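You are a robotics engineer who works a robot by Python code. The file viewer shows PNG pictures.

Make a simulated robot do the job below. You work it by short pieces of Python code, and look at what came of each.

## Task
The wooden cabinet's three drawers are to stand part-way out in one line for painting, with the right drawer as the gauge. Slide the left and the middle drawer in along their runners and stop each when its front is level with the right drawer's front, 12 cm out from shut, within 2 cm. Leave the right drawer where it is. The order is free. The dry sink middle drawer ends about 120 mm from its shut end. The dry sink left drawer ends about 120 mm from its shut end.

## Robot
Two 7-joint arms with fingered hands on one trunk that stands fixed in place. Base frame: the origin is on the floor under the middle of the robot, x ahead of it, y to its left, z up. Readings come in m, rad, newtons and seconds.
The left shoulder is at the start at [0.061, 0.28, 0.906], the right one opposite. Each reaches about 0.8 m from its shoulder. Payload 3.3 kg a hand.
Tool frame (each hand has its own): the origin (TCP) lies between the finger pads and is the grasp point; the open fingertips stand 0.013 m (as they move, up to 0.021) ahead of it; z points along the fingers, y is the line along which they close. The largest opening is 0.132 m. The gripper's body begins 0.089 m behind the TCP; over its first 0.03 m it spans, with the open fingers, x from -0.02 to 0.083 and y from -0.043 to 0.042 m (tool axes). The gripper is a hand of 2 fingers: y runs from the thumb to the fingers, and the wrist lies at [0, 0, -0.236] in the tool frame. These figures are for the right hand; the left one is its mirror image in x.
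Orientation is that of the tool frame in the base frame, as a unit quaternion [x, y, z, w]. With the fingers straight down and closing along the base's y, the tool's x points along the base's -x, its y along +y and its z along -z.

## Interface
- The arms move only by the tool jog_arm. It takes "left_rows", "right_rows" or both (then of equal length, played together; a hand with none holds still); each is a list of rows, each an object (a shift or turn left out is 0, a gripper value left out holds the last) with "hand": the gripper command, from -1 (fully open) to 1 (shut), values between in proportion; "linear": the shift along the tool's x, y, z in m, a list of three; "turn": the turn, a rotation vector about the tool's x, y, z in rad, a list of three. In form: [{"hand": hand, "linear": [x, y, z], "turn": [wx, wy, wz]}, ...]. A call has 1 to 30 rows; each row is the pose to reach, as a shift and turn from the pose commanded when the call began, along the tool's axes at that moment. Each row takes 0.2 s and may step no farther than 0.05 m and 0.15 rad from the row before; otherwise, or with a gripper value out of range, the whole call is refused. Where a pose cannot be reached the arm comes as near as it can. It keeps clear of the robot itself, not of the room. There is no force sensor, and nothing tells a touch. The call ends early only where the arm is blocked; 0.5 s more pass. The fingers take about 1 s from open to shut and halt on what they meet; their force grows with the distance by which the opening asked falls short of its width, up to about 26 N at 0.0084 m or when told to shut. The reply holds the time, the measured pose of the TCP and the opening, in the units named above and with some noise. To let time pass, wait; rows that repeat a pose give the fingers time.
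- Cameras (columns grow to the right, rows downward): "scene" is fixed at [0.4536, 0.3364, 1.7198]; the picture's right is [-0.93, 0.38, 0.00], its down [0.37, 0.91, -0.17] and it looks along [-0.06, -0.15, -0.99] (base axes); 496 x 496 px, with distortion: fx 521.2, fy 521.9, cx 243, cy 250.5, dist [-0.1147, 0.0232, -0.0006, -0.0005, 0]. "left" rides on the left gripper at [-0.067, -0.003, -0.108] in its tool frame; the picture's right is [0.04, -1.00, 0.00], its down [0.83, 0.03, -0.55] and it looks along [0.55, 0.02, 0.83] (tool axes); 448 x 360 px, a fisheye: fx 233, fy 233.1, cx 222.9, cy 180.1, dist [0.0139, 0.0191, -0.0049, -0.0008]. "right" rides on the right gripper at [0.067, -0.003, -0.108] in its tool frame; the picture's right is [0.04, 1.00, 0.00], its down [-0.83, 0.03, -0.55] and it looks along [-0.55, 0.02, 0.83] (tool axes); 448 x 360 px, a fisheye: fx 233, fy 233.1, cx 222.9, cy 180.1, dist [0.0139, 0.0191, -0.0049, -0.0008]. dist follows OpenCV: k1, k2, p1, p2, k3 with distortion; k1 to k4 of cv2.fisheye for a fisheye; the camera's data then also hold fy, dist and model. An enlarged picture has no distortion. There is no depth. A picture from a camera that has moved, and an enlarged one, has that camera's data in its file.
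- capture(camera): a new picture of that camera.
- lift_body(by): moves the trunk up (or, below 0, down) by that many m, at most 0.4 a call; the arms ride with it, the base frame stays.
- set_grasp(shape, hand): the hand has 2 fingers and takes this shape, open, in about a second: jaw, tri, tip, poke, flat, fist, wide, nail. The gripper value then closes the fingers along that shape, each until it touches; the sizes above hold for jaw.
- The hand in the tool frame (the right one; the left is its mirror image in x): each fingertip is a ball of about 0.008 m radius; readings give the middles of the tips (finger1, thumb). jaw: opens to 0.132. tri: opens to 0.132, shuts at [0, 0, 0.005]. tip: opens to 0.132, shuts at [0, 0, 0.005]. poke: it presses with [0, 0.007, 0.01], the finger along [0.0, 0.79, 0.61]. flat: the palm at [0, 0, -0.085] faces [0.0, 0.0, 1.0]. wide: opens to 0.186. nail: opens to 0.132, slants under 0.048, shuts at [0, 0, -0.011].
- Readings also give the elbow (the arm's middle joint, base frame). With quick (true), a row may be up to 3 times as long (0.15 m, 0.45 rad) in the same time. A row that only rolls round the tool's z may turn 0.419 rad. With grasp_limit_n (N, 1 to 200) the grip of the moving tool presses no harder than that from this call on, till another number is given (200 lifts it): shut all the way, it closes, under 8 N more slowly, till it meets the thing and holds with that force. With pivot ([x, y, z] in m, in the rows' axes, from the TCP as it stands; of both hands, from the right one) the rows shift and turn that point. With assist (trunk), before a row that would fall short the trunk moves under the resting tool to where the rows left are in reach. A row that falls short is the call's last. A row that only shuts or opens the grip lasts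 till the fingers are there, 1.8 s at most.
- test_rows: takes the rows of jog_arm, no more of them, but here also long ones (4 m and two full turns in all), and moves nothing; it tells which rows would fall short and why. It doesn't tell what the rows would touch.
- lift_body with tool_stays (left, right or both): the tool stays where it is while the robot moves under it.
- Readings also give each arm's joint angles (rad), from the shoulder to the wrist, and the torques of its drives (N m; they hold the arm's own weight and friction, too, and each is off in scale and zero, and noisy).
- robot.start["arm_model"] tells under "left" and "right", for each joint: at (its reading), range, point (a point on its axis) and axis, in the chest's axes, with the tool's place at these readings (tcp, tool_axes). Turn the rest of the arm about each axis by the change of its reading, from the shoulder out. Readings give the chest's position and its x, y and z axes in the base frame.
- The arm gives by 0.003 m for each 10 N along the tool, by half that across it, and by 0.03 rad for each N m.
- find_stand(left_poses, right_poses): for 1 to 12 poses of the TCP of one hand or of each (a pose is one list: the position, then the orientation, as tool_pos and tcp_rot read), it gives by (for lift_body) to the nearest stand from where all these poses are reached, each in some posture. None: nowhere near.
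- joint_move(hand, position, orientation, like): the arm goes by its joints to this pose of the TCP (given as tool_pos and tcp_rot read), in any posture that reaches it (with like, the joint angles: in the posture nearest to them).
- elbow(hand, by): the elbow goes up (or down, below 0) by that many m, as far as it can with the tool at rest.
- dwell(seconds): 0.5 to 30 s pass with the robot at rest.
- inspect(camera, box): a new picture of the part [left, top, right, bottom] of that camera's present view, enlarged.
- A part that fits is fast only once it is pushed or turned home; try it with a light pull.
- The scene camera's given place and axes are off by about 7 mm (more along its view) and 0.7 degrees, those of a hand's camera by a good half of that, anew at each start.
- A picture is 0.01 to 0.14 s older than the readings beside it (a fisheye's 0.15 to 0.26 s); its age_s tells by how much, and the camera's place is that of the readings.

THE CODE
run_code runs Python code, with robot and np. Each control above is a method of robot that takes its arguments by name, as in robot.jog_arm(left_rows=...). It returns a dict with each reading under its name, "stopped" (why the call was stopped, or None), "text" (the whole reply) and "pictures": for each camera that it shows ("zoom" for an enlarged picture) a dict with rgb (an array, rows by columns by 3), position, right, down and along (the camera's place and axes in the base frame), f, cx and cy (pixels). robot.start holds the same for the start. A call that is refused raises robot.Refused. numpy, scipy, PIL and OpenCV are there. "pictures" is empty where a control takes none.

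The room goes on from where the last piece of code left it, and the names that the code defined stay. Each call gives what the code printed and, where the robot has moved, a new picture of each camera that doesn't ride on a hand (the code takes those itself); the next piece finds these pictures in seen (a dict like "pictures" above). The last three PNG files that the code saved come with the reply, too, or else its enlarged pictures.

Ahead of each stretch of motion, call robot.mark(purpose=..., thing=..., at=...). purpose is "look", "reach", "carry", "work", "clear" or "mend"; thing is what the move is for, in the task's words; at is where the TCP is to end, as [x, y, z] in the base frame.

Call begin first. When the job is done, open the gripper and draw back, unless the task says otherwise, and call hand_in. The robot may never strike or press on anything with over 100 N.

Request:
begin()

```text
The code runs in /workdir/runs/start0.
time_s: 0.0
left_tool_pos: [0.2101, 0.2761, 0.8962]
left_tcp_rot: [0.0, 1.0, -0.001, 0.0]
left_grip_width: 0.1318
left_shape: jaw
left_fingertips: [[-0.0002, 0.074, 0.0053], [0.0002, -0.0748, 0.0055]]
left_joint angles: [0.344, 2.464, 0.929, 2.337, -1.15, 1.286, -1.639]
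left_joint torques: [1.87, 3.16, 1.71, -4.32, 0.02, -0.03, 0.02]
left_elbow: [0.0455, 0.4474, 1.1454]
right_tool_pos: [0.2798, 0.0482, 0.9686]
right_tcp_rot: [0.001, 1.0, 0.0, -0.001]
right_grip_width: 0.1321
right_shape: jaw
right_fingertips: [[-0.0008, 0.0741, 0.0054], [0.0002, -0.0735, 0.0052]]
right_joint angles: [2.747, -0.325, -1.995, 0.881, 1.244, 2.009, -2.368]
right_joint torques: [7.09, 8.03, 2.0, -4.64, 0.02, 0.01, -0.03]
right_elbow: [0.2229, -0.1641, 1.1218]
trunk travel left (down, up): [-0.19, 0.57]
chest position: [0.043, 0.0016, 0.9103]
chest axes: [[0.98, -0.0004, -0.1992], [0.0002, 1.0, -0.0008], [0.1992, 0.0008, 0.98]]
at 0 s; pictures: scene
```

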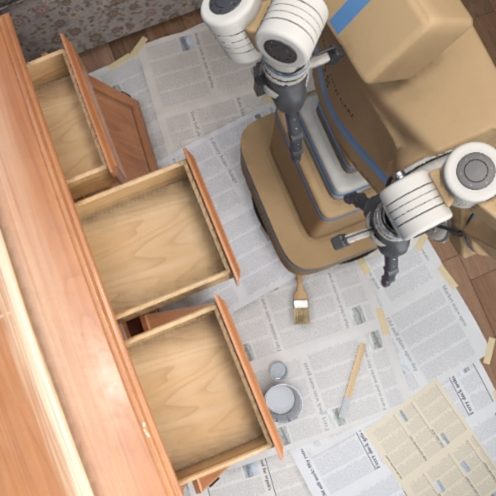

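```python
import numpy as np, cv2
from PIL import Image
print(robot.start.keys())
p=robot.start['pictures']['scene']
print({k:v for k,v in p.items() if k!='rgb'})
print(robot.start['arm_model'])
r=robot.inspect(camera='scene',box=[0,0,496,496])
print({k:(v if k!='rgb' else v.shape) for k,v in r['pictures']['zoom'].items()})
Z0=r['pictures']['zoom']
Image.fromarray(Z0['rgb']).save('full.png')
for cam in ['left','right']:
    c=robot.capture(camera=cam)
    print(c['pictures'].keys())
    Image.fromarray(c['pictures'][cam]['rgb']).save(cam+'.png')
```

```text
dict_keys(['stopped', 'text', 'time_s', 'left_tool_pos', 'left_tcp_rot', 'left_grip_width', 'left_shape', 'left_fingertips', 'left_joint angles', 'left_joint torques', 'left_elbow', 'right_tool_pos', 'right_tcp_rot', 'right_grip_width', 'right_shape', 'right_fingertips', 'right_joint angles', 'right_joint torques', 'right_elbow', 'trunk travel left (down, up)', 'chest position', 'chest axes', 'pictures', 'arm_model'])
{'position': array([0.4536, 0.3364, 1.7198]), 'right': array([-0.9259,  0.3777,  0.    ]), 'down': array([ 0.3724,  0.9131, -0.1658]), 'along': array([-0.0626, -0.1535, -0.9862]), 'f': 521.2, 'cx': 243.0, 'cy': 250.5, 'fy': 521.9, 'dist': array([-0.1147,  0.0232, -0.0006, -0.0005,  0.    ]), 'model': 'radial', 'age_s': 0.085}
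{'left': {'at': [0.34435, 2.46388, 0.92852, 2.33665, -1.1507, 1.28648, -1.63904], 'range': [[-1.15192, 2.96706], [-0.40143, 2.56563], [-2.56563, 2.56563], [0.03491, 2.51327], [-1.46608, 1.46608], [-2.00713, 2.00713], [-3.00197, 3.00197]], 'point': [[0.0189, 0.2134, -0.0014], [0.0189, 0.2795, -0.0013], [-0.0042, 0.3342, 0.0628], [-0.0469, 0.4442, 0.2314], [0.0479, 0.2696, 0.2552], [0.1183, 0.2743, 0.2493], [0.1293, 0.2743, 0.1954]], 'axis': [[0.0002, -1.0, -0.0008], [0.9408, -0.0001, 0.3389], [0.2641, -0.6264, -0.7334], [0.8806, 0.4669, -0.0816], [-0.0824, -0.0188, -0.9964], [-0.067, 0.9977, -0.0133], [-0.1999, -0.0004, 0.9798]], 'slides': [False, False, False, False, False, False, False], 'tcp': [0.1655, 0.2744, 0.0178], 'tool_axes': [[-0.9798, -0.0001, -0.1999], [-0.0002, 1.0, 0.0003], [0.1999, 0.0004, -0.9798]]}, 'right': {'at': [2.74715, -0.32428, -1.99509, 0.88139, 1.24372, 2.00835, -2.36911], 'range': [[-1.15192, 2.96706], [-0.40143, 2.56563], [-2.56563, 2.56563], [0.03491, 2.51327], [-1.46608, 1.46608], [-2.00713, 2.00713], [-3.00197, 3.00197]], 'point': [[0.019, -0.2149, -0.0017], [0.019, -0.281, -0.0018], [0.0507, -0.2532, 0.0747], [0.1323, -0.1639, 0.2412], [0.2222, -0.0004, 0.3134], [0.1723, 0.0455, 0.3339], [0.1833, 0.0455, 0.28]], 'axis': [[0.0002, -1.0, -0.0008], [0.9238, 0.0005, -0.3829], [0.3629, 0.318, 0.8759], [-0.8922, 0.3898, 0.2281], [0.109, -0.3043, 0.9463], [-0.7017, -0.6978, -0.1436], [0.1996, 0.0009, -0.9799]], 'slides': [False, False, False, False, False, False, False], 'tcp': [0.2195, 0.0457, 0.1023], 'tool_axes': [[-0.9799, 0.0001, -0.1996], [0.0, 1.0, 0.0009], [0.1996, 0.0009, -0.9799]]}}
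{'position': array([0.4536, 0.3364, 1.7198]), 'right': array([-0.9259,  0.3777,  0.    ]), 'down': array([ 0.3724,  0.9131, -0.1658]), 'along': array([-0.0626, -0.1535, -0.9862]), 'f': 494.1, 'cx': 242.3, 'cy': 250.2, 'age_s': 0.085, 'rgb': (496, 496, 3)}
dict_keys(['left'])
dict_keys(['right'])
at 0 s; pictures: full.png, left.png, right.png
```

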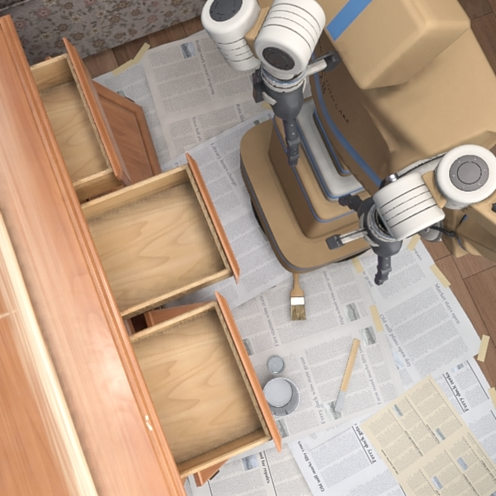

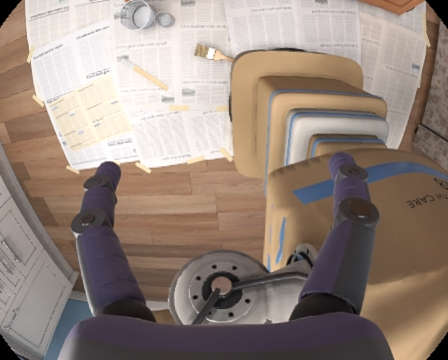

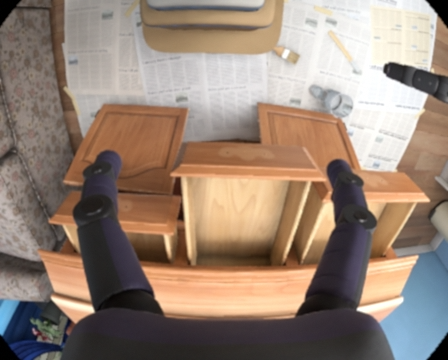

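```python
def zoom(cam,box,name=None):
    r=robot.inspect(camera=cam,box=box)
    z=r['pictures']['zoom']
    if name: Image.fromarray(z['rgb']).save(name)
    print(name,{k:(v if k!='rgb' else v.shape) for k,v in z.items()})
    return z
ZA=zoom('scene',[10,20,190,200],'a.png')
ZB=zoom('scene',[90,130,290,330],'b.png')
ZC=zoom('scene',[110,286,320,496],'c.png')
```

```text
a.png {'position': array([0.4536, 0.3364, 1.7198]), 'right': array([-0.9259,  0.3777,  0.    ]), 'down': array([ 0.3724,  0.9131, -0.1658]), 'along': array([-0.0626, -0.1535, -0.9862]), 'f': 1357.0, 'cx': 634.1, 'cy': 627.0, 'age_s': 0.085, 'rgb': (496, 496, 3)}
b.png {'position': array([0.4536, 0.3364, 1.7198]), 'right': array([-0.9259,  0.3777,  0.    ]), 'down': array([ 0.3724,  0.9131, -0.1658]), 'along': array([-0.0626, -0.1535, -0.9862]), 'f': 1275.6, 'cx': 380.1, 'cy': 298.9, 'age_s': 0.085, 'rgb': (496, 496, 3)}
c.png {'position': array([0.4536, 0.3364, 1.7198]), 'right': array([-0.9259,  0.3777,  0.    ]), 'down': array([ 0.3724,  0.9131, -0.1658]), 'along': array([-0.0626, -0.1535, -0.9862]), 'f': 1184.9, 'cx': 314.0, 'cy': -80.9, 'age_s': 0.085, 'rgb': (496, 496, 3)}
at 0 s; pictures: a.png, b.png, c.png
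```

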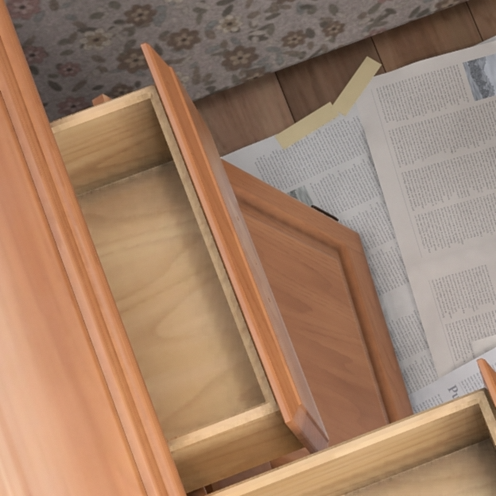

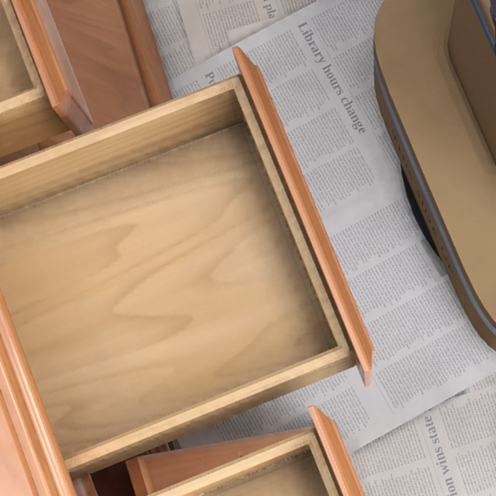

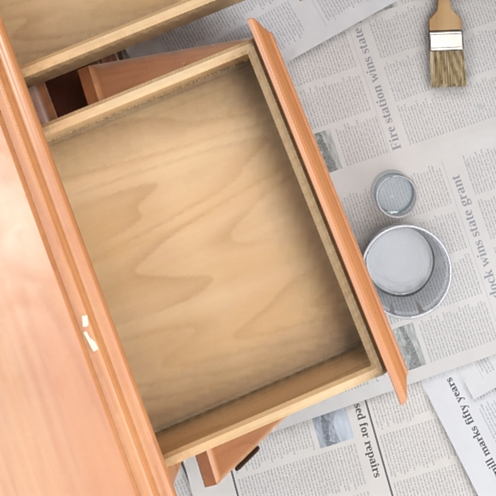

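```python
RA=zoom('right',[30,100,230,300],'ra.png')
RB=zoom('right',[150,100,350,300],'rb.png')
RC=zoom('right',[248,100,448,300],'rc.png')
R0=robot.capture(camera='right')['pictures']['right']
print({k:(v if k!='rgb' else v.shape) for k,v in R0.items()})
```

```text
ra.png {'position': array([0.2125, 0.0455, 1.0768]), 'right': array([-0.0397,  0.9992, -0.0013]), 'down': array([0.8336, 0.0338, 0.5514]), 'along': array([ 0.551 ,  0.0208, -0.8343]), 'f': 365.6, 'cx': 435.6, 'cy': 173.0, 'age_s': 0.204, 'rgb': (448, 448, 3)}
rb.png {'position': array([0.2125, 0.0455, 1.0768]), 'right': array([-0.0397,  0.9992, -0.0013]), 'down': array([0.8336, 0.0338, 0.5514]), 'along': array([ 0.551 ,  0.0208, -0.8343]), 'f': 437.9, 'cx': 155.6, 'cy': 173.2, 'age_s': 0.204, 'rgb': (448, 448, 3)}
rc.png {'position': array([0.2125, 0.0455, 1.0768]), 'right': array([-0.0397,  0.9992, -0.0013]), 'down': array([0.8336, 0.0338, 0.5514]), 'along': array([ 0.551 ,  0.0208, -0.8343]), 'f': 304.6, 'cx': -33.2, 'cy': 174.9, 'age_s': 0.204, 'rgb': (448, 448, 3)}
{'position': array([0.2125, 0.0455, 1.0768]), 'right': array([-0.0397,  0.9992, -0.0013]), 'down': array([0.8336, 0.0338, 0.5514]), 'along': array([ 0.551 ,  0.0208, -0.8343]), 'f': 233.0, 'cx': 222.9, 'cy': 180.1, 'fy': 233.1, 'dist': array([ 0.0139,  0.0191, -0.0049, -0.0008]), 'model': 'fisheye', 'age_s': 0.204, 'rgb': (360, 448, 3)}
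at 0 s; pictures: ra.png, rb.png, rc.png
```

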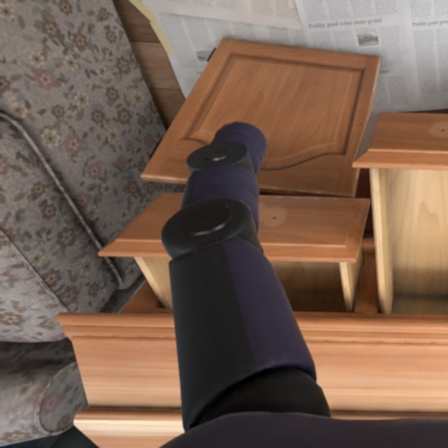

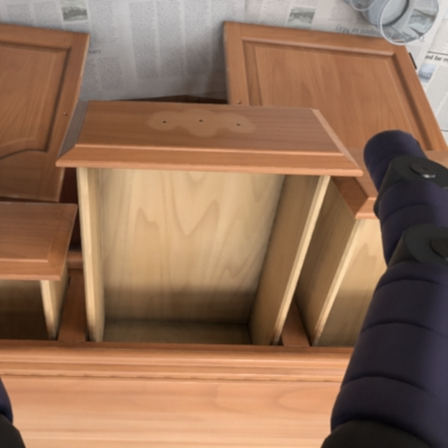

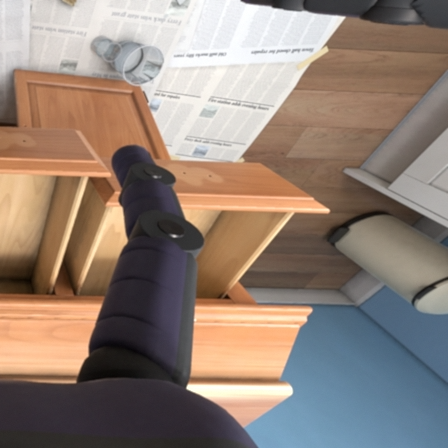

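```python
def ray(z,u,v):
    if z.get('model')=='fisheye':
        K=np.array([[z['f'],0,z['cx']],[0,z['fy'],z['cy']],[0,0,1]])
        a=cv2.fisheye.undistortPoints(np.array([[[u,v]]],float),K,np.array(z['dist']))[0,0]
    elif z.get('model')=='radial':
        K=np.array([[z['f'],0,z['cx']],[0,z['fy'],z['cy']],[0,0,1]])
        a=cv2.undistortPoints(np.array([[[u,v]]],float),K,np.array(z['dist']))[0,0]
    else:
        a=[(u-z['cx'])/z['f'],(v-z['cy'])/z['f']]
    d=a[0]*np.array(z['right'])+a[1]*np.array(z['down'])+np.array(z['along'])
    return np.array(z['position']),d/np.linalg.norm(d)
def tri(*obs):
    A=np.zeros((3,3));b=np.zeros(3);rs=[ray(*o) for o in obs]
    for o,d in rs:
        M=np.eye(3)-np.outer(d,d);A+=M;b+=M@o
    P=np.linalg.solve(A,b)
    return P.round(4),[round(float(np.linalg.norm(np.cross(P-o,d))),4) for o,d in rs]
def atz(z,u,v,h):
    o,d=ray(z,u,v);return (o+d*(h-o[2])/d[2]).round(4)
print('mid R',tri((ZB,234,47),(RB,57,164)))
print('mid L',tri((ZB,366,385),(RB,362,174)))
print('right R',tri((ZA,141,44),(RA,99,255)))
print('right L',tri((ZA,303,447),(RA,356,262)))
print('left L',tri((ZC,402,404),(RC,329,211)))
print('left R',tri((ZC,248,20),(RB,357,217)))
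S1=zoom('scene',[160,140,220,200],'s1.png')
S2=zoom('scene',[195,255,255,315],'s2.png')
S3=zoom('scene',[85,145,145,205],'s3.png')
```

```text
mid R (array([ 0.4219, -0.0388,  0.7546]), [0.0062, 0.0062])
mid L (array([0.4267, 0.2425, 0.7425]), [0.0003, 0.0003])
right R (array([ 0.5776, -0.3839,  0.7435]), [0.0075, 0.0075])
right L (array([ 0.5692, -0.0385,  0.7473]), [0.0047, 0.0047])
left L (array([0.4722, 0.5663, 0.7456]), [0.0009, 0.0009])
left R (array([0.4715, 0.245 , 0.7519]), [0.0031, 0.0031])
s1.png {'position': array([0.4536, 0.3364, 1.7198]), 'right': array([-0.9259,  0.3777,  0.    ]), 'down': array([ 0.3724,  0.9131, -0.1658]), 'along': array([-0.0626, -0.1535, -0.9862]), 'f': 4259.9, 'cx': 683.6, 'cy': 908.8, 'age_s': 0.085, 'rgb': (496, 496, 3)}
s2.png {'position': array([0.4536, 0.3364, 1.7198]), 'right': array([-0.9259,  0.3777,  0.    ]), 'down': array([ 0.3724,  0.9131, -0.1658]), 'along': array([-0.0626, -0.1535, -0.9862]), 'f': 4296.4, 'cx': 396.4, 'cy': -36.7, 'age_s': 0.085, 'rgb': (496, 496, 3)}
s3.png {'position': array([0.4536, 0.3364, 1.7198]), 'right': array([-0.9259,  0.3777,  0.    ]), 'down': array([ 0.3724,  0.9131, -0.1658]), 'along': array([-0.0626, -0.1535, -0.9862]), 'f': 4176.8, 'cx': 1284.8, 'cy': 858.9, 'age_s': 0.085, 'rgb': (496, 496, 3)}
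at 0 s; pictures: s1.png, s2.png, s3.png
```

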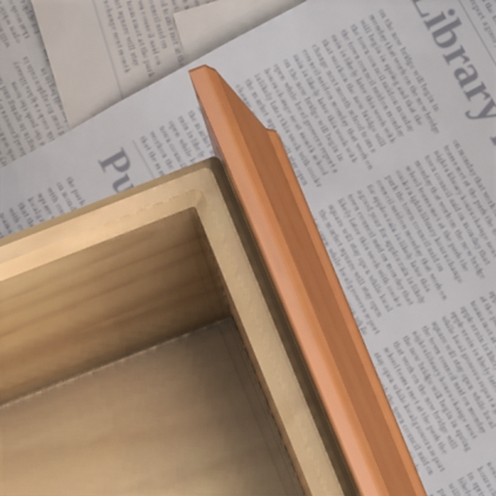

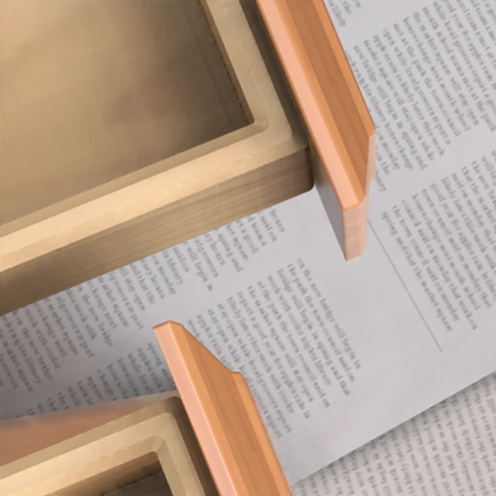

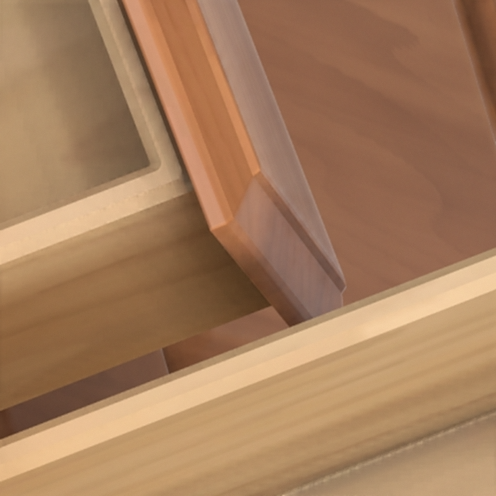

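```python
S4=zoom('scene',[40,20,100,80],'s4.png')
S5=zoom('scene',[250,415,310,475],'s5.png')
S6=zoom('scene',[105,295,165,355],'s6.png')
```

```text
s4.png {'position': array([0.4536, 0.3364, 1.7198]), 'right': array([-0.9259,  0.3777,  0.    ]), 'down': array([ 0.3724,  0.9131, -0.1658]), 'along': array([-0.0626, -0.1535, -0.9862]), 'f': 3935.6, 'cx': 1595.6, 'cy': 1807.5, 'age_s': 0.085, 'rgb': (496, 496, 3)}
s5.png {'position': array([0.4536, 0.3364, 1.7198]), 'right': array([-0.9259,  0.3777,  0.    ]), 'down': array([ 0.3724,  0.9131, -0.1658]), 'along': array([-0.0626, -0.1535, -0.9862]), 'f': 4074.7, 'cx': -48.3, 'cy': -1300.1, 'age_s': 0.085, 'rgb': (496, 496, 3)}
s6.png {'position': array([0.4536, 0.3364, 1.7198]), 'right': array([-0.9259,  0.3777,  0.    ]), 'down': array([ 0.3724,  0.9131, -0.1658]), 'along': array([-0.0626, -0.1535, -0.9862]), 'f': 4206.1, 'cx': 1127.6, 'cy': -358.7, 'age_s': 0.085, 'rgb': (496, 496, 3)}
at 0 s; pictures: s4.png, s5.png, s6.png
```

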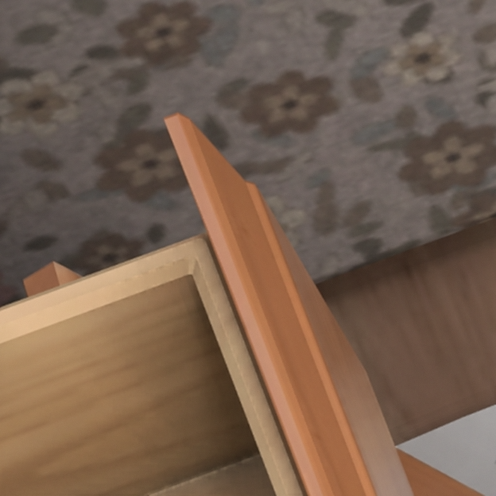

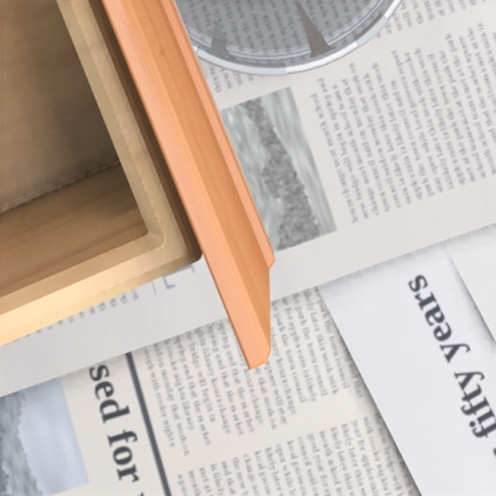

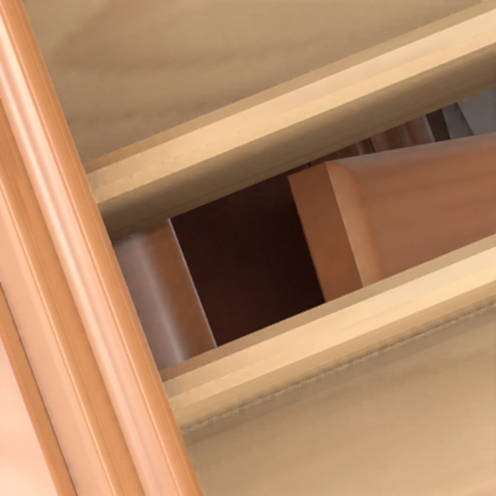

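```python
Q1=zoom('right',[150,130,230,210],'q1.png')
Q2=zoom('right',[275,135,355,215],'q2.png')
Q3=zoom('right',[150,190,230,270],'q3.png')
```

```text
q1.png {'position': array([0.2125, 0.0455, 1.0768]), 'right': array([-0.0397,  0.9992, -0.0013]), 'down': array([0.8336, 0.0338, 0.5514]), 'along': array([ 0.551 ,  0.0208, -0.8343]), 'f': 1246.5, 'cx': 408.9, 'cy': 281.4, 'age_s': 0.204, 'rgb': (448, 448, 3)}
q2.png {'position': array([0.2125, 0.0455, 1.0768]), 'right': array([-0.0397,  0.9992, -0.0013]), 'down': array([0.8336, 0.0338, 0.5514]), 'along': array([ 0.551 ,  0.0208, -0.8343]), 'f': 1083.2, 'cx': -246.2, 'cy': 251.0, 'age_s': 0.204, 'rgb': (448, 448, 3)}
q3.png {'position': array([0.2125, 0.0455, 1.0768]), 'right': array([-0.0397,  0.9992, -0.0013]), 'down': array([0.8336, 0.0338, 0.5514]), 'along': array([ 0.551 ,  0.0208, -0.8343]), 'f': 1192.0, 'cx': 407.3, 'cy': -51.1, 'age_s': 0.204, 'rgb': (448, 448, 3)}
at 0 s; pictures: q1.png, q2.png, q3.png
```

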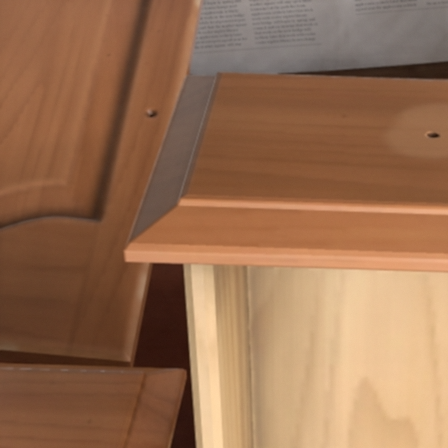

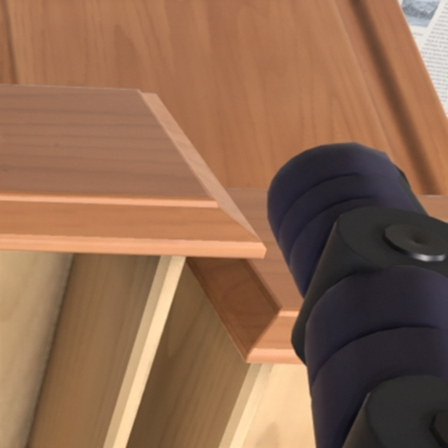

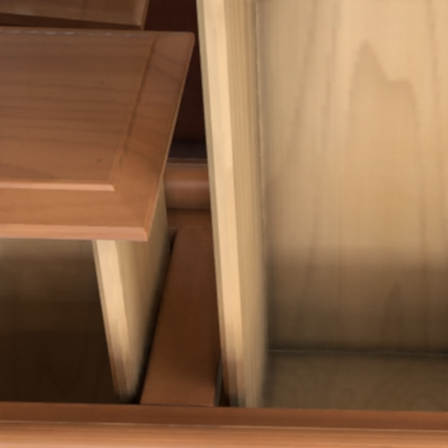

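```python
Q4=zoom('right',[30,180,110,260],'q4.png')
Q5=zoom('right',[362,155,442,235],'q5.png')
```

```text
q4.png {'position': array([0.2125, 0.0455, 1.0768]), 'right': array([-0.0397,  0.9992, -0.0013]), 'down': array([0.8336, 0.0338, 0.5514]), 'along': array([ 0.551 ,  0.0208, -0.8343]), 'f': 758.2, 'cx': 845.2, 'cy': 48.9, 'age_s': 0.204, 'rgb': (448, 448, 3)}
q5.png {'position': array([0.2125, 0.0455, 1.0768]), 'right': array([-0.0397,  0.9992, -0.0013]), 'down': array([0.8336, 0.0338, 0.5514]), 'along': array([ 0.551 ,  0.0208, -0.8343]), 'f': 665.8, 'cx': -449.3, 'cy': 161.7, 'age_s': 0.204, 'rgb': (448, 448, 3)}
at 0 s; pictures: q4.png, q5.png
```

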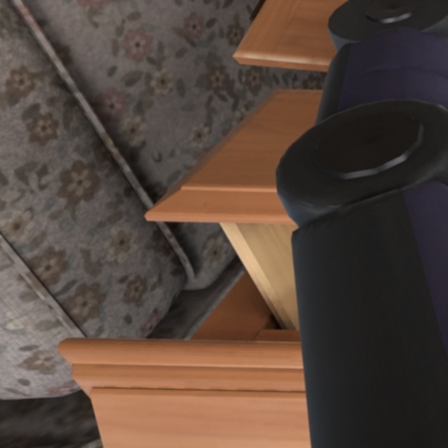

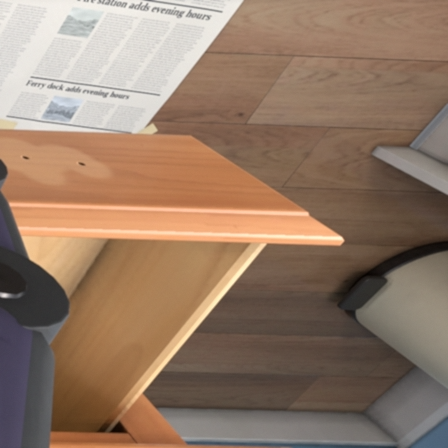

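```python
pairs={
'rightR':((S4,165,120),(Q4,146,220)),
'rightL':((S3,214,231),(Q3,147,240)),
'midR':((S1,190,70),(Q1,125,261)),
'midL':((S2,343,208),(Q2,265,258)),
'leftR':((S2,154,327),(Q2,247,362)),
'leftL':((S5,250,369),(Q5,342,245)),
'rightRf':((S4,254,184),(Q4,184,185)),
'rightLf':((S3,260,173),(Q3,113,184)),
'midRf':((S1,275,130),(Q1,181,197)),
'midLf':((S2,375,127),(Q2,215,199)),
'leftRf':((S2,241,373),(Q2,281,309)),
'leftLf':((S5,274,260),(Q5,306,211)),
'midLb':((S2,346,260),(Q2,157,94)),
}
for k,v in pairs.items(): print(k,tri(*v))
for h in [0.74,0.75,0.76]:
    print(h)
    for k,v in list(pairs.items())[:6]: print(k,atz(*v[0],h),atz(*v[1],h))
```

```text
rightR (array([ 0.5778, -0.3833,  0.7441]), [0.0068, 0.0068])
rightL (array([ 0.5725, -0.0487,  0.7498]), [0.0056, 0.0056])
midR (array([ 0.4236, -0.0393,  0.7549]), [0.0056, 0.0056])
midL (array([0.4229, 0.2351, 0.7542]), [0.0024, 0.0024])
leftR (array([0.4724, 0.2439, 0.7519]), [0.0025, 0.0025])
leftL (array([0.4737, 0.5654, 0.7478]), [0.0004, 0.0004])
rightRf (array([ 0.5636, -0.3672,  0.7273]), [0.0078, 0.0078])
rightLf (array([ 0.559 , -0.0646,  0.7333]), [0.0061, 0.0061])
midRf (array([ 0.4092, -0.0235,  0.7397]), [0.0057, 0.0057])
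midLf (array([0.4086, 0.2188, 0.7381]), [0.0024, 0.0024])
leftRf (array([0.4582, 0.2594, 0.7358]), [0.0023, 0.0023])
leftLf (array([0.4599, 0.5494, 0.7305]), [0.0001, 0.0001])
midLb (array([0.4218, 0.235 , 0.623 ]), [0.0043, 0.0043])
0.74
rightR [ 0.576  -0.3941  0.74  ] [ 0.5812 -0.3789  0.74  ]
rightL [ 0.5747 -0.0587  0.74  ] [ 0.5801 -0.0456  0.74  ]
midR [ 0.4242 -0.051   0.74  ] [ 0.4308 -0.0373  0.74  ]
midL [0.4242 0.2319 0.74  ] [0.4303 0.2451 0.74  ]
leftR [0.4743 0.2409 0.74  ] [0.4801 0.2529 0.74  ]
leftL [0.4742 0.5671 0.74  ] [0.4796 0.5781 0.74  ]
0.75
rightR [ 0.5747 -0.3867  0.75  ] [ 0.5702 -0.3663  0.75  ]
rightL [ 0.5734 -0.0546  0.75  ] [ 0.5692 -0.0429  0.75  ]
midR [ 0.4245 -0.0471  0.75  ] [ 0.4243 -0.0349  0.75  ]
midL [0.4245 0.233  0.75  ] [0.4238 0.2391 0.75  ]
leftR [0.4741 0.2419 0.75  ] [0.4721 0.2467 0.75  ]
leftL [0.474  0.5647 0.75  ] [0.4716 0.5622 0.75  ]
0.76
rightR [ 0.5735 -0.3792  0.76  ] [ 0.5593 -0.3537  0.76  ]
rightL [ 0.5722 -0.0506  0.76  ] [ 0.5582 -0.0402  0.76  ]
midR [ 0.4248 -0.0431  0.76  ] [ 0.4178 -0.0324  0.76  ]
midL [0.4248 0.234  0.76  ] [0.4174 0.2332 0.76  ]
leftR [0.4739 0.2428 0.76  ] [0.4642 0.2405 0.76  ]
leftL [0.4738 0.5624 0.76  ] [0.4637 0.5464 0.76  ]
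at 0 s; pictures: none, as the robot has not moved
```

```python
from scipy.spatial.transform import Rotation as Rot, Slerp
st=robot.start
cmd={h:(np.array(st[h+'_tool_pos']),Rot.from_quat(st[h+'_tcp_rot'])) for h in ['left','right']}
def ori(tilt,yaw=0):
    return Rot.from_euler('z',yaw,degrees=True)*Rot.from_euler('y',-tilt,degrees=True)*Rot.from_quat([0,1,0,0])
def rows_for(h,poses,grip=None):
    p0,R0=cmd[h];out=[]
    for i,(p,R) in enumerate(poses):
        d={'linear':[float(x) for x in R0.inv().apply(np.array(p)-p0)],'turn':[float(x) for x in (R0.inv()*R).as_rotvec()]}
        if grip is not None: d['hand']=float(grip[i] if hasattr(grip,'__len__') else grip)
        out.append(d)
    return out
for tilt in [35,45,60]:
  for yaw in [0,-20]:
    R=ori(tilt,yaw)
    ps=[([0.36,0.12,0.70],R),([0.40,0.12,0.69],R),([0.55,0.12,0.69],R),([0.42,0.2,0.69],R),([0.42,0.40,0.69],ori(tilt)),([0.55,0.40,0.69],ori(tilt)),([0.42,0.40,0.76],ori(tilt))]
    print('L',tilt,yaw,robot.test_rows(left_rows=rows_for('left',ps))['text'])
for tilt in [35,45,60]:
    R=ori(tilt)
    ps=[([0.36,0.08,0.70],R),([0.40,0.08,0.69],R),([0.55,0.08,0.69],R),([0.42,0.08,0.76],R)]
    print('R',tilt,robot.test_rows(right_rows=rows_for('right',ps))['text'])
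```

```text
L 35 0 left hand would fall short: row 1, 2, 3, 4, 5 (row 1: joint 2, 4 at its end (1 is at the shoulder); short by 0.207 m and 0.436 rad; another posture of the arm reaches the last pose; with assist the robot looks for a place from which the rows are in reach)
left fingertips at the last pose, as now bent (base frame): [[0.422, 0.473, 0.755], [0.422, 0.324, 0.755]]
L 35 -20 left hand would fall short: row 1, 2, 3, 4 (row 1: joint 2, 4 at its end (1 is at the shoulder); short by 0.207 m and 0.506 rad; another posture of the arm reaches the last pose; with assist the robot looks for a place from which the rows are in reach)
left fingertips at the last pose, as now bent (base frame): [[0.422, 0.473, 0.755], [0.422, 0.324, 0.755]]
L 45 0 left hand would fall short: row 1, 2, 3, 4, 5, 6, 7 (row 1: joint 2, 4 at its end (1 is at the shoulder); short by 0.225 m and 0.611 rad; the last pose is in reach with the trunk moved by -0.05 m; with assist the robot looks for a place from which the rows are in reach)
left fingertips at the last pose, as now bent (base frame): [[0.422, 0.473, 0.756], [0.422, 0.324, 0.756]]
L 45 -20 left hand would fall short: row 1, 2, 3, 4, 5, 6, 7 (row 1: joint 2, 4 at its end (1 is at the shoulder); short by 0.227 m and 0.663 rad; the last pose is in reach with the trunk moved by -0.05 m; with assist the robot looks for a place from which the rows are in reach)
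left fingertips at the last pose, as now bent (base frame): [[0.422, 0.473, 0.756], [0.422, 0.324, 0.756]]
L 60 0 left hand would fall short: row 1, 2, 3, 4, 5, 6, 7 (row 1: joint 2, 4 at its end (1 is at the shoulder); short by 0.239 m and 0.855 rad; the last pose is in reach with the trunk moved by 0.1 m; with assist the robot looks for a place from which the rows are in reach)
left fingertips at the last pose, as now bent (base frame): [[0.423, 0.473, 0.757], [0.423, 0.324, 0.757]]
L 60 -20 left hand would fall short: row 1, 2, 3, 4, 5, 6, 7 (row 1: joint 4 at its end (1 is at the shoulder); short by 0.24 m and 0.908 rad; the last pose is in reach with the trunk moved by 0.1 m; with assist the robot looks for a place from which the rows are in reach)
left fingertips at the last pose, as now bent (base frame): [[0.423, 0.473, 0.757], [0.423, 0.324, 0.757]]
R 35 right hand would fall short: row 1, 2, 3, 4 (row 1: the arm would meet the robot's body; short by 0.28 m and 0.611 rad; no clear posture reaches the last pose from here; it does with the tool turned by [0.209, 0.0, 0.157] rad about the base axes; with assist the robot looks for a place from which the rows are in reach)
right fingertips at the last pose, as now bent (base frame): [[0.422, 0.153, 0.755], [0.422, 0.005, 0.755]]
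R 45 right hand would fall short: row 1, 2, 3, 4 (row 1: the arm would meet the robot's body; short by 0.28 m and 0.785 rad; no clear posture reaches the last pose from here; it does with the tool turned by [0.14, -0.192, 0.14] rad about the base axes; with assist the robot looks for a place from which the rows are in reach)
right fingertips at the last pose, as now bent (base frame): [[0.423, 0.153, 0.756], [0.423, 0.005, 0.756]]
R 60 right hand would fall short: row 1, 2, 3, 4 (row 1: the arm would meet the robot's body; short by 0.279 m and 1.047 rad; the last pose is in reach with the trunk moved by 0.1 m; with assist the robot looks for a place from which the rows are in reach)
right fingertips at the last pose, as now bent (base frame): [[0.424, 0.153, 0.757], [0.424, 0.005, 0.757]]
at 0 s; pictures: scene
```

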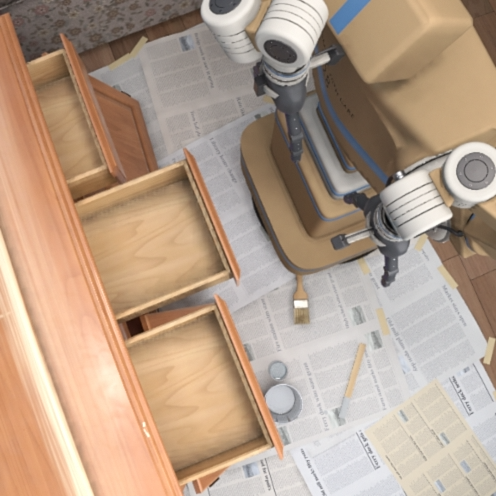

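```python
from scipy.optimize import least_squares
AM=st['arm_model']
def fk(h,q,cp,cR):
    m=AM[h];R=np.eye(3);t=np.zeros(3);pts=[]
    for i in range(7):
        a=np.array(m['axis'][i]);a=a/np.linalg.norm(a);p=np.array(m['point'][i])
        pts.append(R@p+t)
        Ri=Rot.from_rotvec(a*(q[i]-m['at'][i])).as_matrix()
        t=R@(p-Ri@p)+t;R=R@Ri
    P=R@np.array(m['tcp'])+t;O=R@np.array(m['tool_axes']).T
    return cp+cR@P,cR@O,[cp+cR@x for x in pts]
cp=np.array(st['chest position']);cR=np.array(st['chest axes']).T
for h in ['left','right']:
    P,O,pts=fk(h,st[h+'_joint angles'],cp,cR);print(P,O.round(3),np.round(pts,3))
def pose(p,R): return list(map(float,p))+list(map(float,R.as_quat()))
for tilt in [20,30,45]:
    R=ori(tilt)
    L=[pose([0.37,0.13,0.70],R),pose([0.55,0.13,0.70],R),pose([0.42,0.40,0.70],R),pose([0.55,0.40,0.70],R)]
    print(tilt,robot.find_stand(left_poses=L)['text'])
    print(tilt,'R',robot.find_stand(right_poses=[pose([0.37,0.06,0.70],R),pose([0.55,0.06,0.70],R)])['text'])
```

```text
[0.20885173 0.27586946 0.89447143] [[-1.     0.001  0.001]
 [ 0.001  1.    -0.   ]
 [-0.001 -0.    -1.   ]] [[0.061 0.215 0.905]
 [0.061 0.281 0.905]
 [0.051 0.336 0.972]
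 [0.043 0.446 1.146]
 [0.141 0.271 1.151]
 [0.209 0.276 1.131]
 [0.209 0.276 1.076]]
[0.27852294 0.04736714 0.96665137] [[-1.     0.001  0.001]
 [ 0.001  1.    -0.001]
 [-0.001 -0.001 -1.   ]] [[ 0.061 -0.213  0.905]
 [ 0.061 -0.279  0.905]
 [ 0.108 -0.252  0.974]
 [ 0.221 -0.162  1.12 ]
 [ 0.323  0.002  1.173]
 [ 0.278  0.048  1.203]
 [ 0.278  0.047  1.148]]
20 by: 0.1
20 R by: None
30 by: -0.1
30 R by: None
45 by: 0.1
45 R by: 0.1
at 0 s; pictures: scene
```

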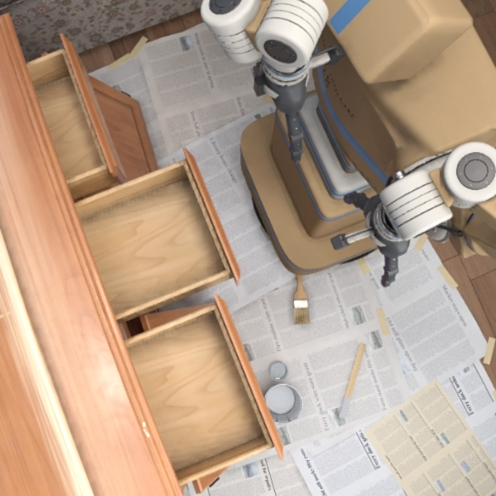

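```python
def ik(h,p,R,q0,cp,cR,wm=0.02):
    rg=np.array(AM[h]['range']);mid=rg.mean(1);half=(rg[:,1]-rg[:,0])/2
    Rm=R.as_matrix()
    def f(q):
        P,O,_=fk(h,q,cp,cR)
        return np.r_[(P-p)*10,Rot.from_matrix(O@Rm.T).as_rotvec()*3,0.03*(q-q0),wm*((q-mid)/half)**5]
    s=least_squares(f,np.clip(q0,rg[:,0]+1e-3,rg[:,1]-1e-3),bounds=(rg[:,0],rg[:,1]),max_nfev=25)
    return s.x,np.linalg.norm(s.fun[:3])/10,np.linalg.norm(s.fun[3:6])/3
def interp(wps,step=0.05):
    out=[]
    for (p0,R0),(p1,R1) in zip(wps[:-1],wps[1:]):
        p0=np.array(p0);p1=np.array(p1)
        n=int(max(1,np.ceil(np.linalg.norm(p1-p0)/step),np.ceil((R0.inv()*R1).magnitude()/0.15)))
        s=Slerp([0,1],Rot.concatenate([R0,R1]))
        for i in range(1,n+1): out.append((p0+(p1-p0)*i/n,s(i/n)))
    return out
import time
t0=time.time()
rg=np.array(AM['left']['range'])
for dz in [0,0.1,0.2,0.3]:
  for tilt,yaw in [(25,0),(40,0),(40,-30)]:
    c=cp+[0,0,dz];q=np.array(st['left_joint angles'])
    R=ori(tilt,yaw)
    w=[(cmd['left'][0]+[0,0,dz],cmd['left'][1]),([0.37,0.14,0.70],R),([0.55,0.14,0.70],R),([0.42,0.14,0.70],R),([0.42,0.40,0.70],R),([0.55,0.40,0.70],R)]
    e=0;mg=9;rec=[]
    for p,Rr in interp(w,0.07):
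        q,ep,er=ik('left',p,Rr,q,c,cR);e=max(e,ep+er*0.2)
        if any(np.allclose(p,x[0]) for x in w): rec.append((q.round(2),fk('left',q,c,cR)[2][3].round(2)))
    print(dz,tilt,yaw,round(e,4))
    for r_ in [rec[0],rec[1],rec[3]]: print('    ',r_)
print(time.time()-t0)
```

```text
0 25 0 0.0807
     (array([-0.99,  2.57,  1.57,  2.5 , -1.45, -0.06, -1.23]), array([0.3 , 0.42, 1.  ]))
     (array([-1.15,  2.57,  1.52,  1.83, -1.29, -0.22, -1.93]), array([0.32, 0.42, 0.96]))
     (array([-0.51,  1.93,  0.88,  2.26, -1.25, -0.07, -2.16]), array([0.15, 0.55, 0.99]))
0 40 0 0.0995
     (array([-1.02,  2.57,  1.51,  2.51, -1.47, -0.32, -1.25]), array([0.31, 0.42, 0.99]))
     (array([-1.15,  2.57,  1.44,  1.99, -1.22, -0.51, -1.83]), array([0.32, 0.42, 0.96]))
     (array([-0.  ,  2.27, -0.17,  2.47, -0.38, -0.43, -2.24]), array([0.13, 0.51, 1.08]))
0 40 -30 0.0515
     (array([-0.88,  2.57,  1.24,  2.51, -1.05, -0.43, -1.79]), array([0.29, 0.42, 1.02]))
     (array([-1.  ,  2.57,  1.18,  1.9 , -0.8 , -0.27, -2.38]), array([0.31, 0.42, 0.99]))
     (array([-1.03,  1.51,  1.43,  2.23, -1.06,  0.02, -3.  ]), array([0.07, 0.57, 0.9 ]))
0.1 25 0 0.0935
     (array([-1.15,  2.57,  1.24,  2.42, -1.23, -0.45, -1.38]), array([0.32, 0.42, 1.05]))
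     (array([-1.15,  2.57,  1.17,  1.86, -0.94, -0.3 , -1.95]), array([0.32, 0.42, 1.05]))
     (array([-0.79,  1.94,  0.71,  2.21, -0.93, -0.36, -2.28]), array([0.18, 0.55, 1.05]))
0.1 40 0 0.1026
     (array([-1.15,  2.57,  1.03,  2.51, -1.09, -0.86, -1.42]), array([0.32, 0.42, 1.05]))
     (array([-1.15,  2.57,  1.06,  1.98, -0.79, -0.62, -1.95]), array([0.32, 0.42, 1.05]))
     (array([-0.84,  1.69,  0.62,  2.35, -0.61, -0.7 , -2.61]), array([0.12, 0.57, 1.01]))
0.1 40 -30 0.0626
     (array([-1.15,  2.57,  0.86,  2.51, -0.63, -0.97, -2.17]), array([0.32, 0.42, 1.04]))
     (array([-1.15,  2.57,  0.95,  1.87, -0.46, -0.4 , -2.54]), array([0.32, 0.42, 1.04]))
     (array([-0.58,  2.39, -0.52,  2.11,  0.61, -0.1 , -3.  ]), array([0.22, 0.49, 1.13]))
0.2 25 0 0.1371
     (array([-1.15,  2.57,  0.77,  2.31, -0.67, -0.65, -1.74]), array([0.31, 0.42, 1.14]))
     (array([-1.15,  2.57,  0.85,  1.86, -0.59, -0.34, -2.02]), array([0.32, 0.42, 1.14]))
     (array([-1.  ,  2.22,  0.3 ,  2.03, -0.29, -0.48, -2.37]), array([0.24, 0.51, 1.15]))
0.2 40 0 0.1362
     (array([-1.15,  2.57,  0.53,  2.41, -0.24, -1.03, -2.06]), array([0.31, 0.43, 1.14]))
     (array([-1.15,  2.57,  0.75,  1.96, -0.4 , -0.62, -2.09]), array([0.31, 0.42, 1.14]))
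     (array([-1.12,  2.33, -0.05,  2.1 ,  0.52, -0.78, -2.69]), array([0.26, 0.49, 1.13]))
0.2 40 -30 0.0852
     (array([-1.15,  2.57,  0.44,  2.34,  0.06, -0.82, -2.71]), array([0.31, 0.43, 1.13]))
     (array([-1.15,  2.57,  0.64,  1.86, -0.12, -0.38, -2.64]), array([0.31, 0.43, 1.14]))
     (array([-1.11,  2.4 , -0.31,  1.85,  0.83, -0.23, -3.  ]), array([0.27, 0.48, 1.13]))
0.3 25 0 0.2038
     (array([-1.15,  2.57,  0.5 ,  2.21, -0.31, -0.61, -1.98]), array([0.31, 0.43, 1.24]))
     (array([-1.15,  2.57,  0.63,  1.85, -0.35, -0.34, -2.08]), array([0.31, 0.43, 1.24]))
     (array([-1.15,  2.57, -0.  ,  1.86,  0.11, -0.43, -2.19]), array([0.31, 0.44, 1.23]))
0.3 40 0 0.2094
     (array([-1.15,  2.57,  0.41,  2.29, -0.11, -0.85, -2.15]), array([0.31, 0.43, 1.23]))
     (array([-1.15,  2.57,  0.56,  1.93, -0.2 , -0.55, -2.17]), array([0.31, 0.43, 1.24]))
     (array([-1.15,  2.42, -0.03,  1.95,  0.33, -0.63, -2.45]), array([0.28, 0.47, 1.22]))
0.3 40 -30 0.168
     (array([-1.15,  2.57,  0.32,  2.21,  0.15, -0.61, -2.75]), array([0.31, 0.43, 1.23]))
     (array([-1.15,  2.57,  0.48,  1.85,  0.01, -0.33, -2.67]), array([0.31, 0.43, 1.24]))
     (array([-1.15,  2.28, -0.06,  1.79,  0.48, -0.17, -3.  ]), array([0.25, 0.5 , 1.22]))
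6.252079010009766
at 0 s; pictures: none, as the robot has not moved
```

```python
def margin(q): return np.minimum(q-rg[:,0],rg[:,1]-q).min()
for dz in [0,0.1,0.2,0.3]:
  for tilt,yaw in [(30,0),(45,0),(45,-25),(60,-25)]:
    c=cp+[0,0,dz];R=ori(tilt,yaw)
    q=np.array([-0.3,1.2,0.8,2.1,-0.5,0,-2.0])
    res=[]
    for p in [[0.37,0.14,0.70],[0.55,0.14,0.70],[0.42,0.40,0.70],[0.55,0.40,0.70]]:
        for k in range(3): q,ep,er=ik('left',np.array(p),R if p[1]<0.3 else ori(tilt,0),q,c,cR,wm=0.05)
        res.append((round(ep+0.2*er,4),round(margin(q),2),q.round(2).tolist(),fk('left',q,c,cR)[2][3].round(2).tolist()))
    print(dz,tilt,yaw)
    for r_ in res: print('    ',*r_)
```

```text
0 30 0
     0.0765 0.0 [-0.99, 2.57, 1.55, 2.51, -1.45, -0.14, -1.22] [0.3, 0.42, 1.0]
     0.0739 0.0 [-1.15, 2.57, 1.5, 1.89, -1.27, -0.31, -1.89] [0.32, 0.42, 0.96]
     0.0002 0.17 [-0.23, 1.96, 0.49, 2.34, -1.05, -0.17, -2.14] [0.14, 0.54, 1.01]
     0.0001 0.29 [-0.66, 2.27, 0.7, 1.77, -0.84, -0.01, -2.3] [0.23, 0.49, 1.02]
0 45 0
     0.1131 0.0 [-1.05, 2.57, 1.48, 2.51, -1.47, -0.44, -1.26] [0.31, 0.42, 0.98]
     0.0634 0.0 [-1.15, 2.57, 1.4, 2.04, -1.18, -0.62, -1.81] [0.32, 0.42, 0.96]
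     0.003 0.0 [-0.37, 1.61, 0.69, 2.51, -1.13, -0.51, -2.29] [0.1, 0.57, 0.92]
     0.0 0.43 [-0.58, 2.14, 0.52, 2.01, -0.57, -0.37, -2.34] [0.2, 0.52, 1.01]
0 45 -25
     0.0637 0.0 [-0.99, 2.57, 1.3, 2.51, -1.14, -0.56, -1.72] [0.3, 0.42, 0.99]
     0.0005 0.0 [-1.01, 2.57, 1.15, 1.99, -0.77, -0.45, -2.26] [0.31, 0.42, 0.99]
     0.003 0.0 [-0.32, 1.61, 0.64, 2.51, -1.13, -0.52, -2.29] [0.1, 0.57, 0.92]
     0.0 0.42 [-0.57, 2.14, 0.52, 2.01, -0.57, -0.37, -2.34] [0.2, 0.52, 1.01]
0 60 -25
     0.0729 0.0 [-1.15, 2.57, 0.79, 2.51, -0.04, -1.28, -2.64] [0.31, 0.42, 0.94]
     0.0003 0.06 [-1.02, 2.5, 0.88, 2.13, -0.23, -0.79, -2.53] [0.3, 0.44, 0.97]
     0.0175 0.0 [-0.73, 1.25, 0.78, 2.51, -0.54, -0.71, -3.0] [0.01, 0.56, 0.85]
     0.0001 0.38 [-0.56, 2.14, 0.16, 2.14, 0.04, -0.69, -2.61] [0.19, 0.52, 1.0]
0.1 30 0
     0.0871 0.0 [-1.15, 2.57, 1.19, 2.46, -1.21, -0.56, -1.37] [0.32, 0.42, 1.05]
     0.089 0.0 [-1.15, 2.57, 1.14, 1.9, -0.9, -0.4, -1.94] [0.32, 0.42, 1.05]
     0.0001 0.24 [-0.59, 1.99, 0.36, 2.27, -0.68, -0.47, -2.32] [0.17, 0.54, 1.08]
     0.0001 0.24 [-0.87, 2.33, 0.55, 1.73, -0.54, -0.16, -2.3] [0.26, 0.48, 1.08]
0.1 45 0
     0.1022 0.0 [-1.15, 2.57, 0.49, 2.51, 0.09, -1.29, -2.38] [0.31, 0.43, 1.04]
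     0.0855 0.0 [-1.15, 2.57, 1.0, 2.02, -0.71, -0.73, -1.97] [0.32, 0.42, 1.05]
     0.0004 0.15 [-0.5, 1.69, 0.09, 2.37, -0.24, -0.77, -2.85] [0.11, 0.57, 1.02]
     0.0001 0.29 [-0.86, 2.27, 0.33, 1.91, -0.14, -0.51, -2.41] [0.24, 0.5, 1.08]
0.1 45 -25
     0.0267 0.0 [-1.15, 2.57, 0.63, 2.51, -0.13, -1.13, -2.51] [0.31, 0.43, 1.04]
     0.0227 0.0 [-1.15, 2.57, 0.89, 1.94, -0.37, -0.56, -2.48] [0.32, 0.42, 1.04]
     0.0004 0.15 [-0.49, 1.7, 0.07, 2.37, -0.23, -0.77, -2.84] [0.11, 0.57, 1.02]
     0.0001 0.29 [-0.86, 2.27, 0.33, 1.91, -0.14, -0.51, -2.41] [0.24, 0.5, 1.08]
0.1 60 -25
     0.0011 0.0 [1.55, 0.44, -2.16, 2.51, -1.11, -1.72, -1.75] [0.32, 0.39, 0.93]
     0.0005 0.06 [1.78, 0.6, -2.34, 1.95, 0.23, -0.83, -2.95] [0.31, 0.43, 0.99]
     0.0585 0.0 [1.58, 1.56, -1.96, 2.4, -0.13, -0.86, -3.0] [0.09, 0.57, 0.99]
     0.001 0.0 [1.85, 1.15, -2.46, 1.95, 0.3, -0.71, -3.0] [0.2, 0.54, 0.99]
0.2 30 0
     0.118 0.0 [-1.15, 2.57, 0.7, 2.34, -0.57, -0.78, -1.81] [0.31, 0.42, 1.14]
     0.1349 0.0 [-1.15, 2.57, 0.82, 1.89, -0.54, -0.44, -2.04] [0.31, 0.42, 1.14]
     0.0002 0.16 [-0.99, 2.26, 0.16, 2.07, -0.06, -0.59, -2.43] [0.25, 0.5, 1.15]
     0.0004 0.0 [-1.15, 2.47, 0.42, 1.56, -0.22, -0.22, -2.27] [0.3, 0.45, 1.13]
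0.2 45 0
     0.1384 0.0 [-1.15, 2.57, 0.48, 2.43, -0.1, -1.12, -2.18] [0.31, 0.43, 1.14]
     0.1395 0.0 [-1.15, 2.57, 0.71, 1.98, -0.32, -0.71, -2.14] [0.31, 0.42, 1.14]
     0.0142 0.0 [-1.15, 2.28, -0.05, 2.1, 0.67, -0.79, -2.85] [0.25, 0.5, 1.12]
     0.0094 0.0 [-1.15, 2.57, 0.09, 1.69, 0.26, -0.58, -2.26] [0.31, 0.44, 1.13]
0.2 45 -25
     0.091 0.0 [-1.15, 2.57, 0.42, 2.37, 0.14, -0.91, -2.71] [0.31, 0.43, 1.13]
     0.0933 0.0 [-1.15, 2.57, 0.6, 1.9, -0.05, -0.49, -2.6] [0.31, 0.43, 1.14]
     0.0142 0.0 [-1.15, 2.28, -0.05, 2.1, 0.67, -0.79, -2.85] [0.25, 0.5, 1.12]
     0.0094 0.0 [-1.15, 2.57, 0.09, 1.69, 0.26, -0.58, -2.26] [0.31, 0.44, 1.13]
0.2 60 -25
     0.1393 0.0 [-1.15, 2.57, 0.29, 2.36, 0.52, -0.89, -3.0] [0.31, 0.43, 1.13]
     0.1204 0.0 [-1.15, 2.57, 0.46, 1.95, 0.28, -0.61, -2.76] [0.31, 0.43, 1.13]
     0.0761 0.0 [-1.15, 2.24, -0.13, 2.07, 0.93, -0.72, -3.0] [0.24, 0.51, 1.12]
     0.0584 0.0 [-1.15, 2.57, -0.02, 1.78, 0.56, -0.78, -2.42] [0.31, 0.44, 1.13]
0.3 30 0
     0.0 0.58 [1.0, 0.4, -1.67, 1.8, -0.88, -1.27, -2.19] [0.26, 0.37, 1.01]
     0.0 0.56 [1.34, 0.16, -1.89, 1.09, -0.66, -0.61, -2.35] [0.32, 0.3, 1.07]
     0.0002 0.17 [1.31, 1.07, -2.12, 1.75, -0.11, -0.59, -2.83] [0.2, 0.53, 1.12]
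     0.0001 0.35 [1.42, 0.74, -2.11, 1.2, -0.3, -0.25, -2.66] [0.27, 0.46, 1.11]
0.3 45 0
     0.0002 0.34 [1.21, 0.15, -2.23, 1.75, -0.83, -1.46, -1.66] [0.3, 0.3, 1.03]
     0.0001 0.46 [1.3, 0.19, -2.1, 1.24, -0.28, -0.89, -2.39] [0.31, 0.31, 1.06]
     0.0017 0.0 [1.3, 0.94, -2.57, 1.69, 0.66, -0.7, -3.0] [0.22, 0.51, 1.1]
     0.0001 0.23 [1.31, 0.79, -2.22, 1.29, 0.17, -0.45, -2.77] [0.25, 0.47, 1.09]
0.3 45 -25
     0.026 0.0 [1.34, 0.35, -2.57, 1.84, 0.48, -1.05, -3.0] [0.3, 0.37, 1.07]
     0.0001 0.21 [1.38, 0.33, -2.32, 1.28, 0.09, -0.52, -2.79] [0.32, 0.35, 1.08]
     0.0017 0.0 [1.3, 0.94, -2.57, 1.69, 0.66, -0.7, -3.0] [0.22, 0.51, 1.1]
     0.0001 0.23 [1.31, 0.79, -2.22, 1.29, 0.17, -0.45, -2.77] [0.25, 0.47, 1.09]
0.3 60 -25
     0.096 0.0 [1.26, 0.27, -2.57, 1.66, 0.61, -1.04, -3.0] [0.3, 0.34, 1.05]
     0.0003 0.04 [1.21, 0.3, -2.45, 1.13, 0.6, -0.57, -2.96] [0.29, 0.35, 1.04]
     0.0321 0.0 [0.98, 0.76, -2.57, 1.28, 1.13, -0.66, -3.0] [0.2, 0.47, 1.03]
     0.0002 0.13 [1.11, 0.71, -2.31, 1.12, 0.67, -0.53, -2.87] [0.24, 0.45, 1.05]
at 0 s; pictures: none, as the robot has not moved
```

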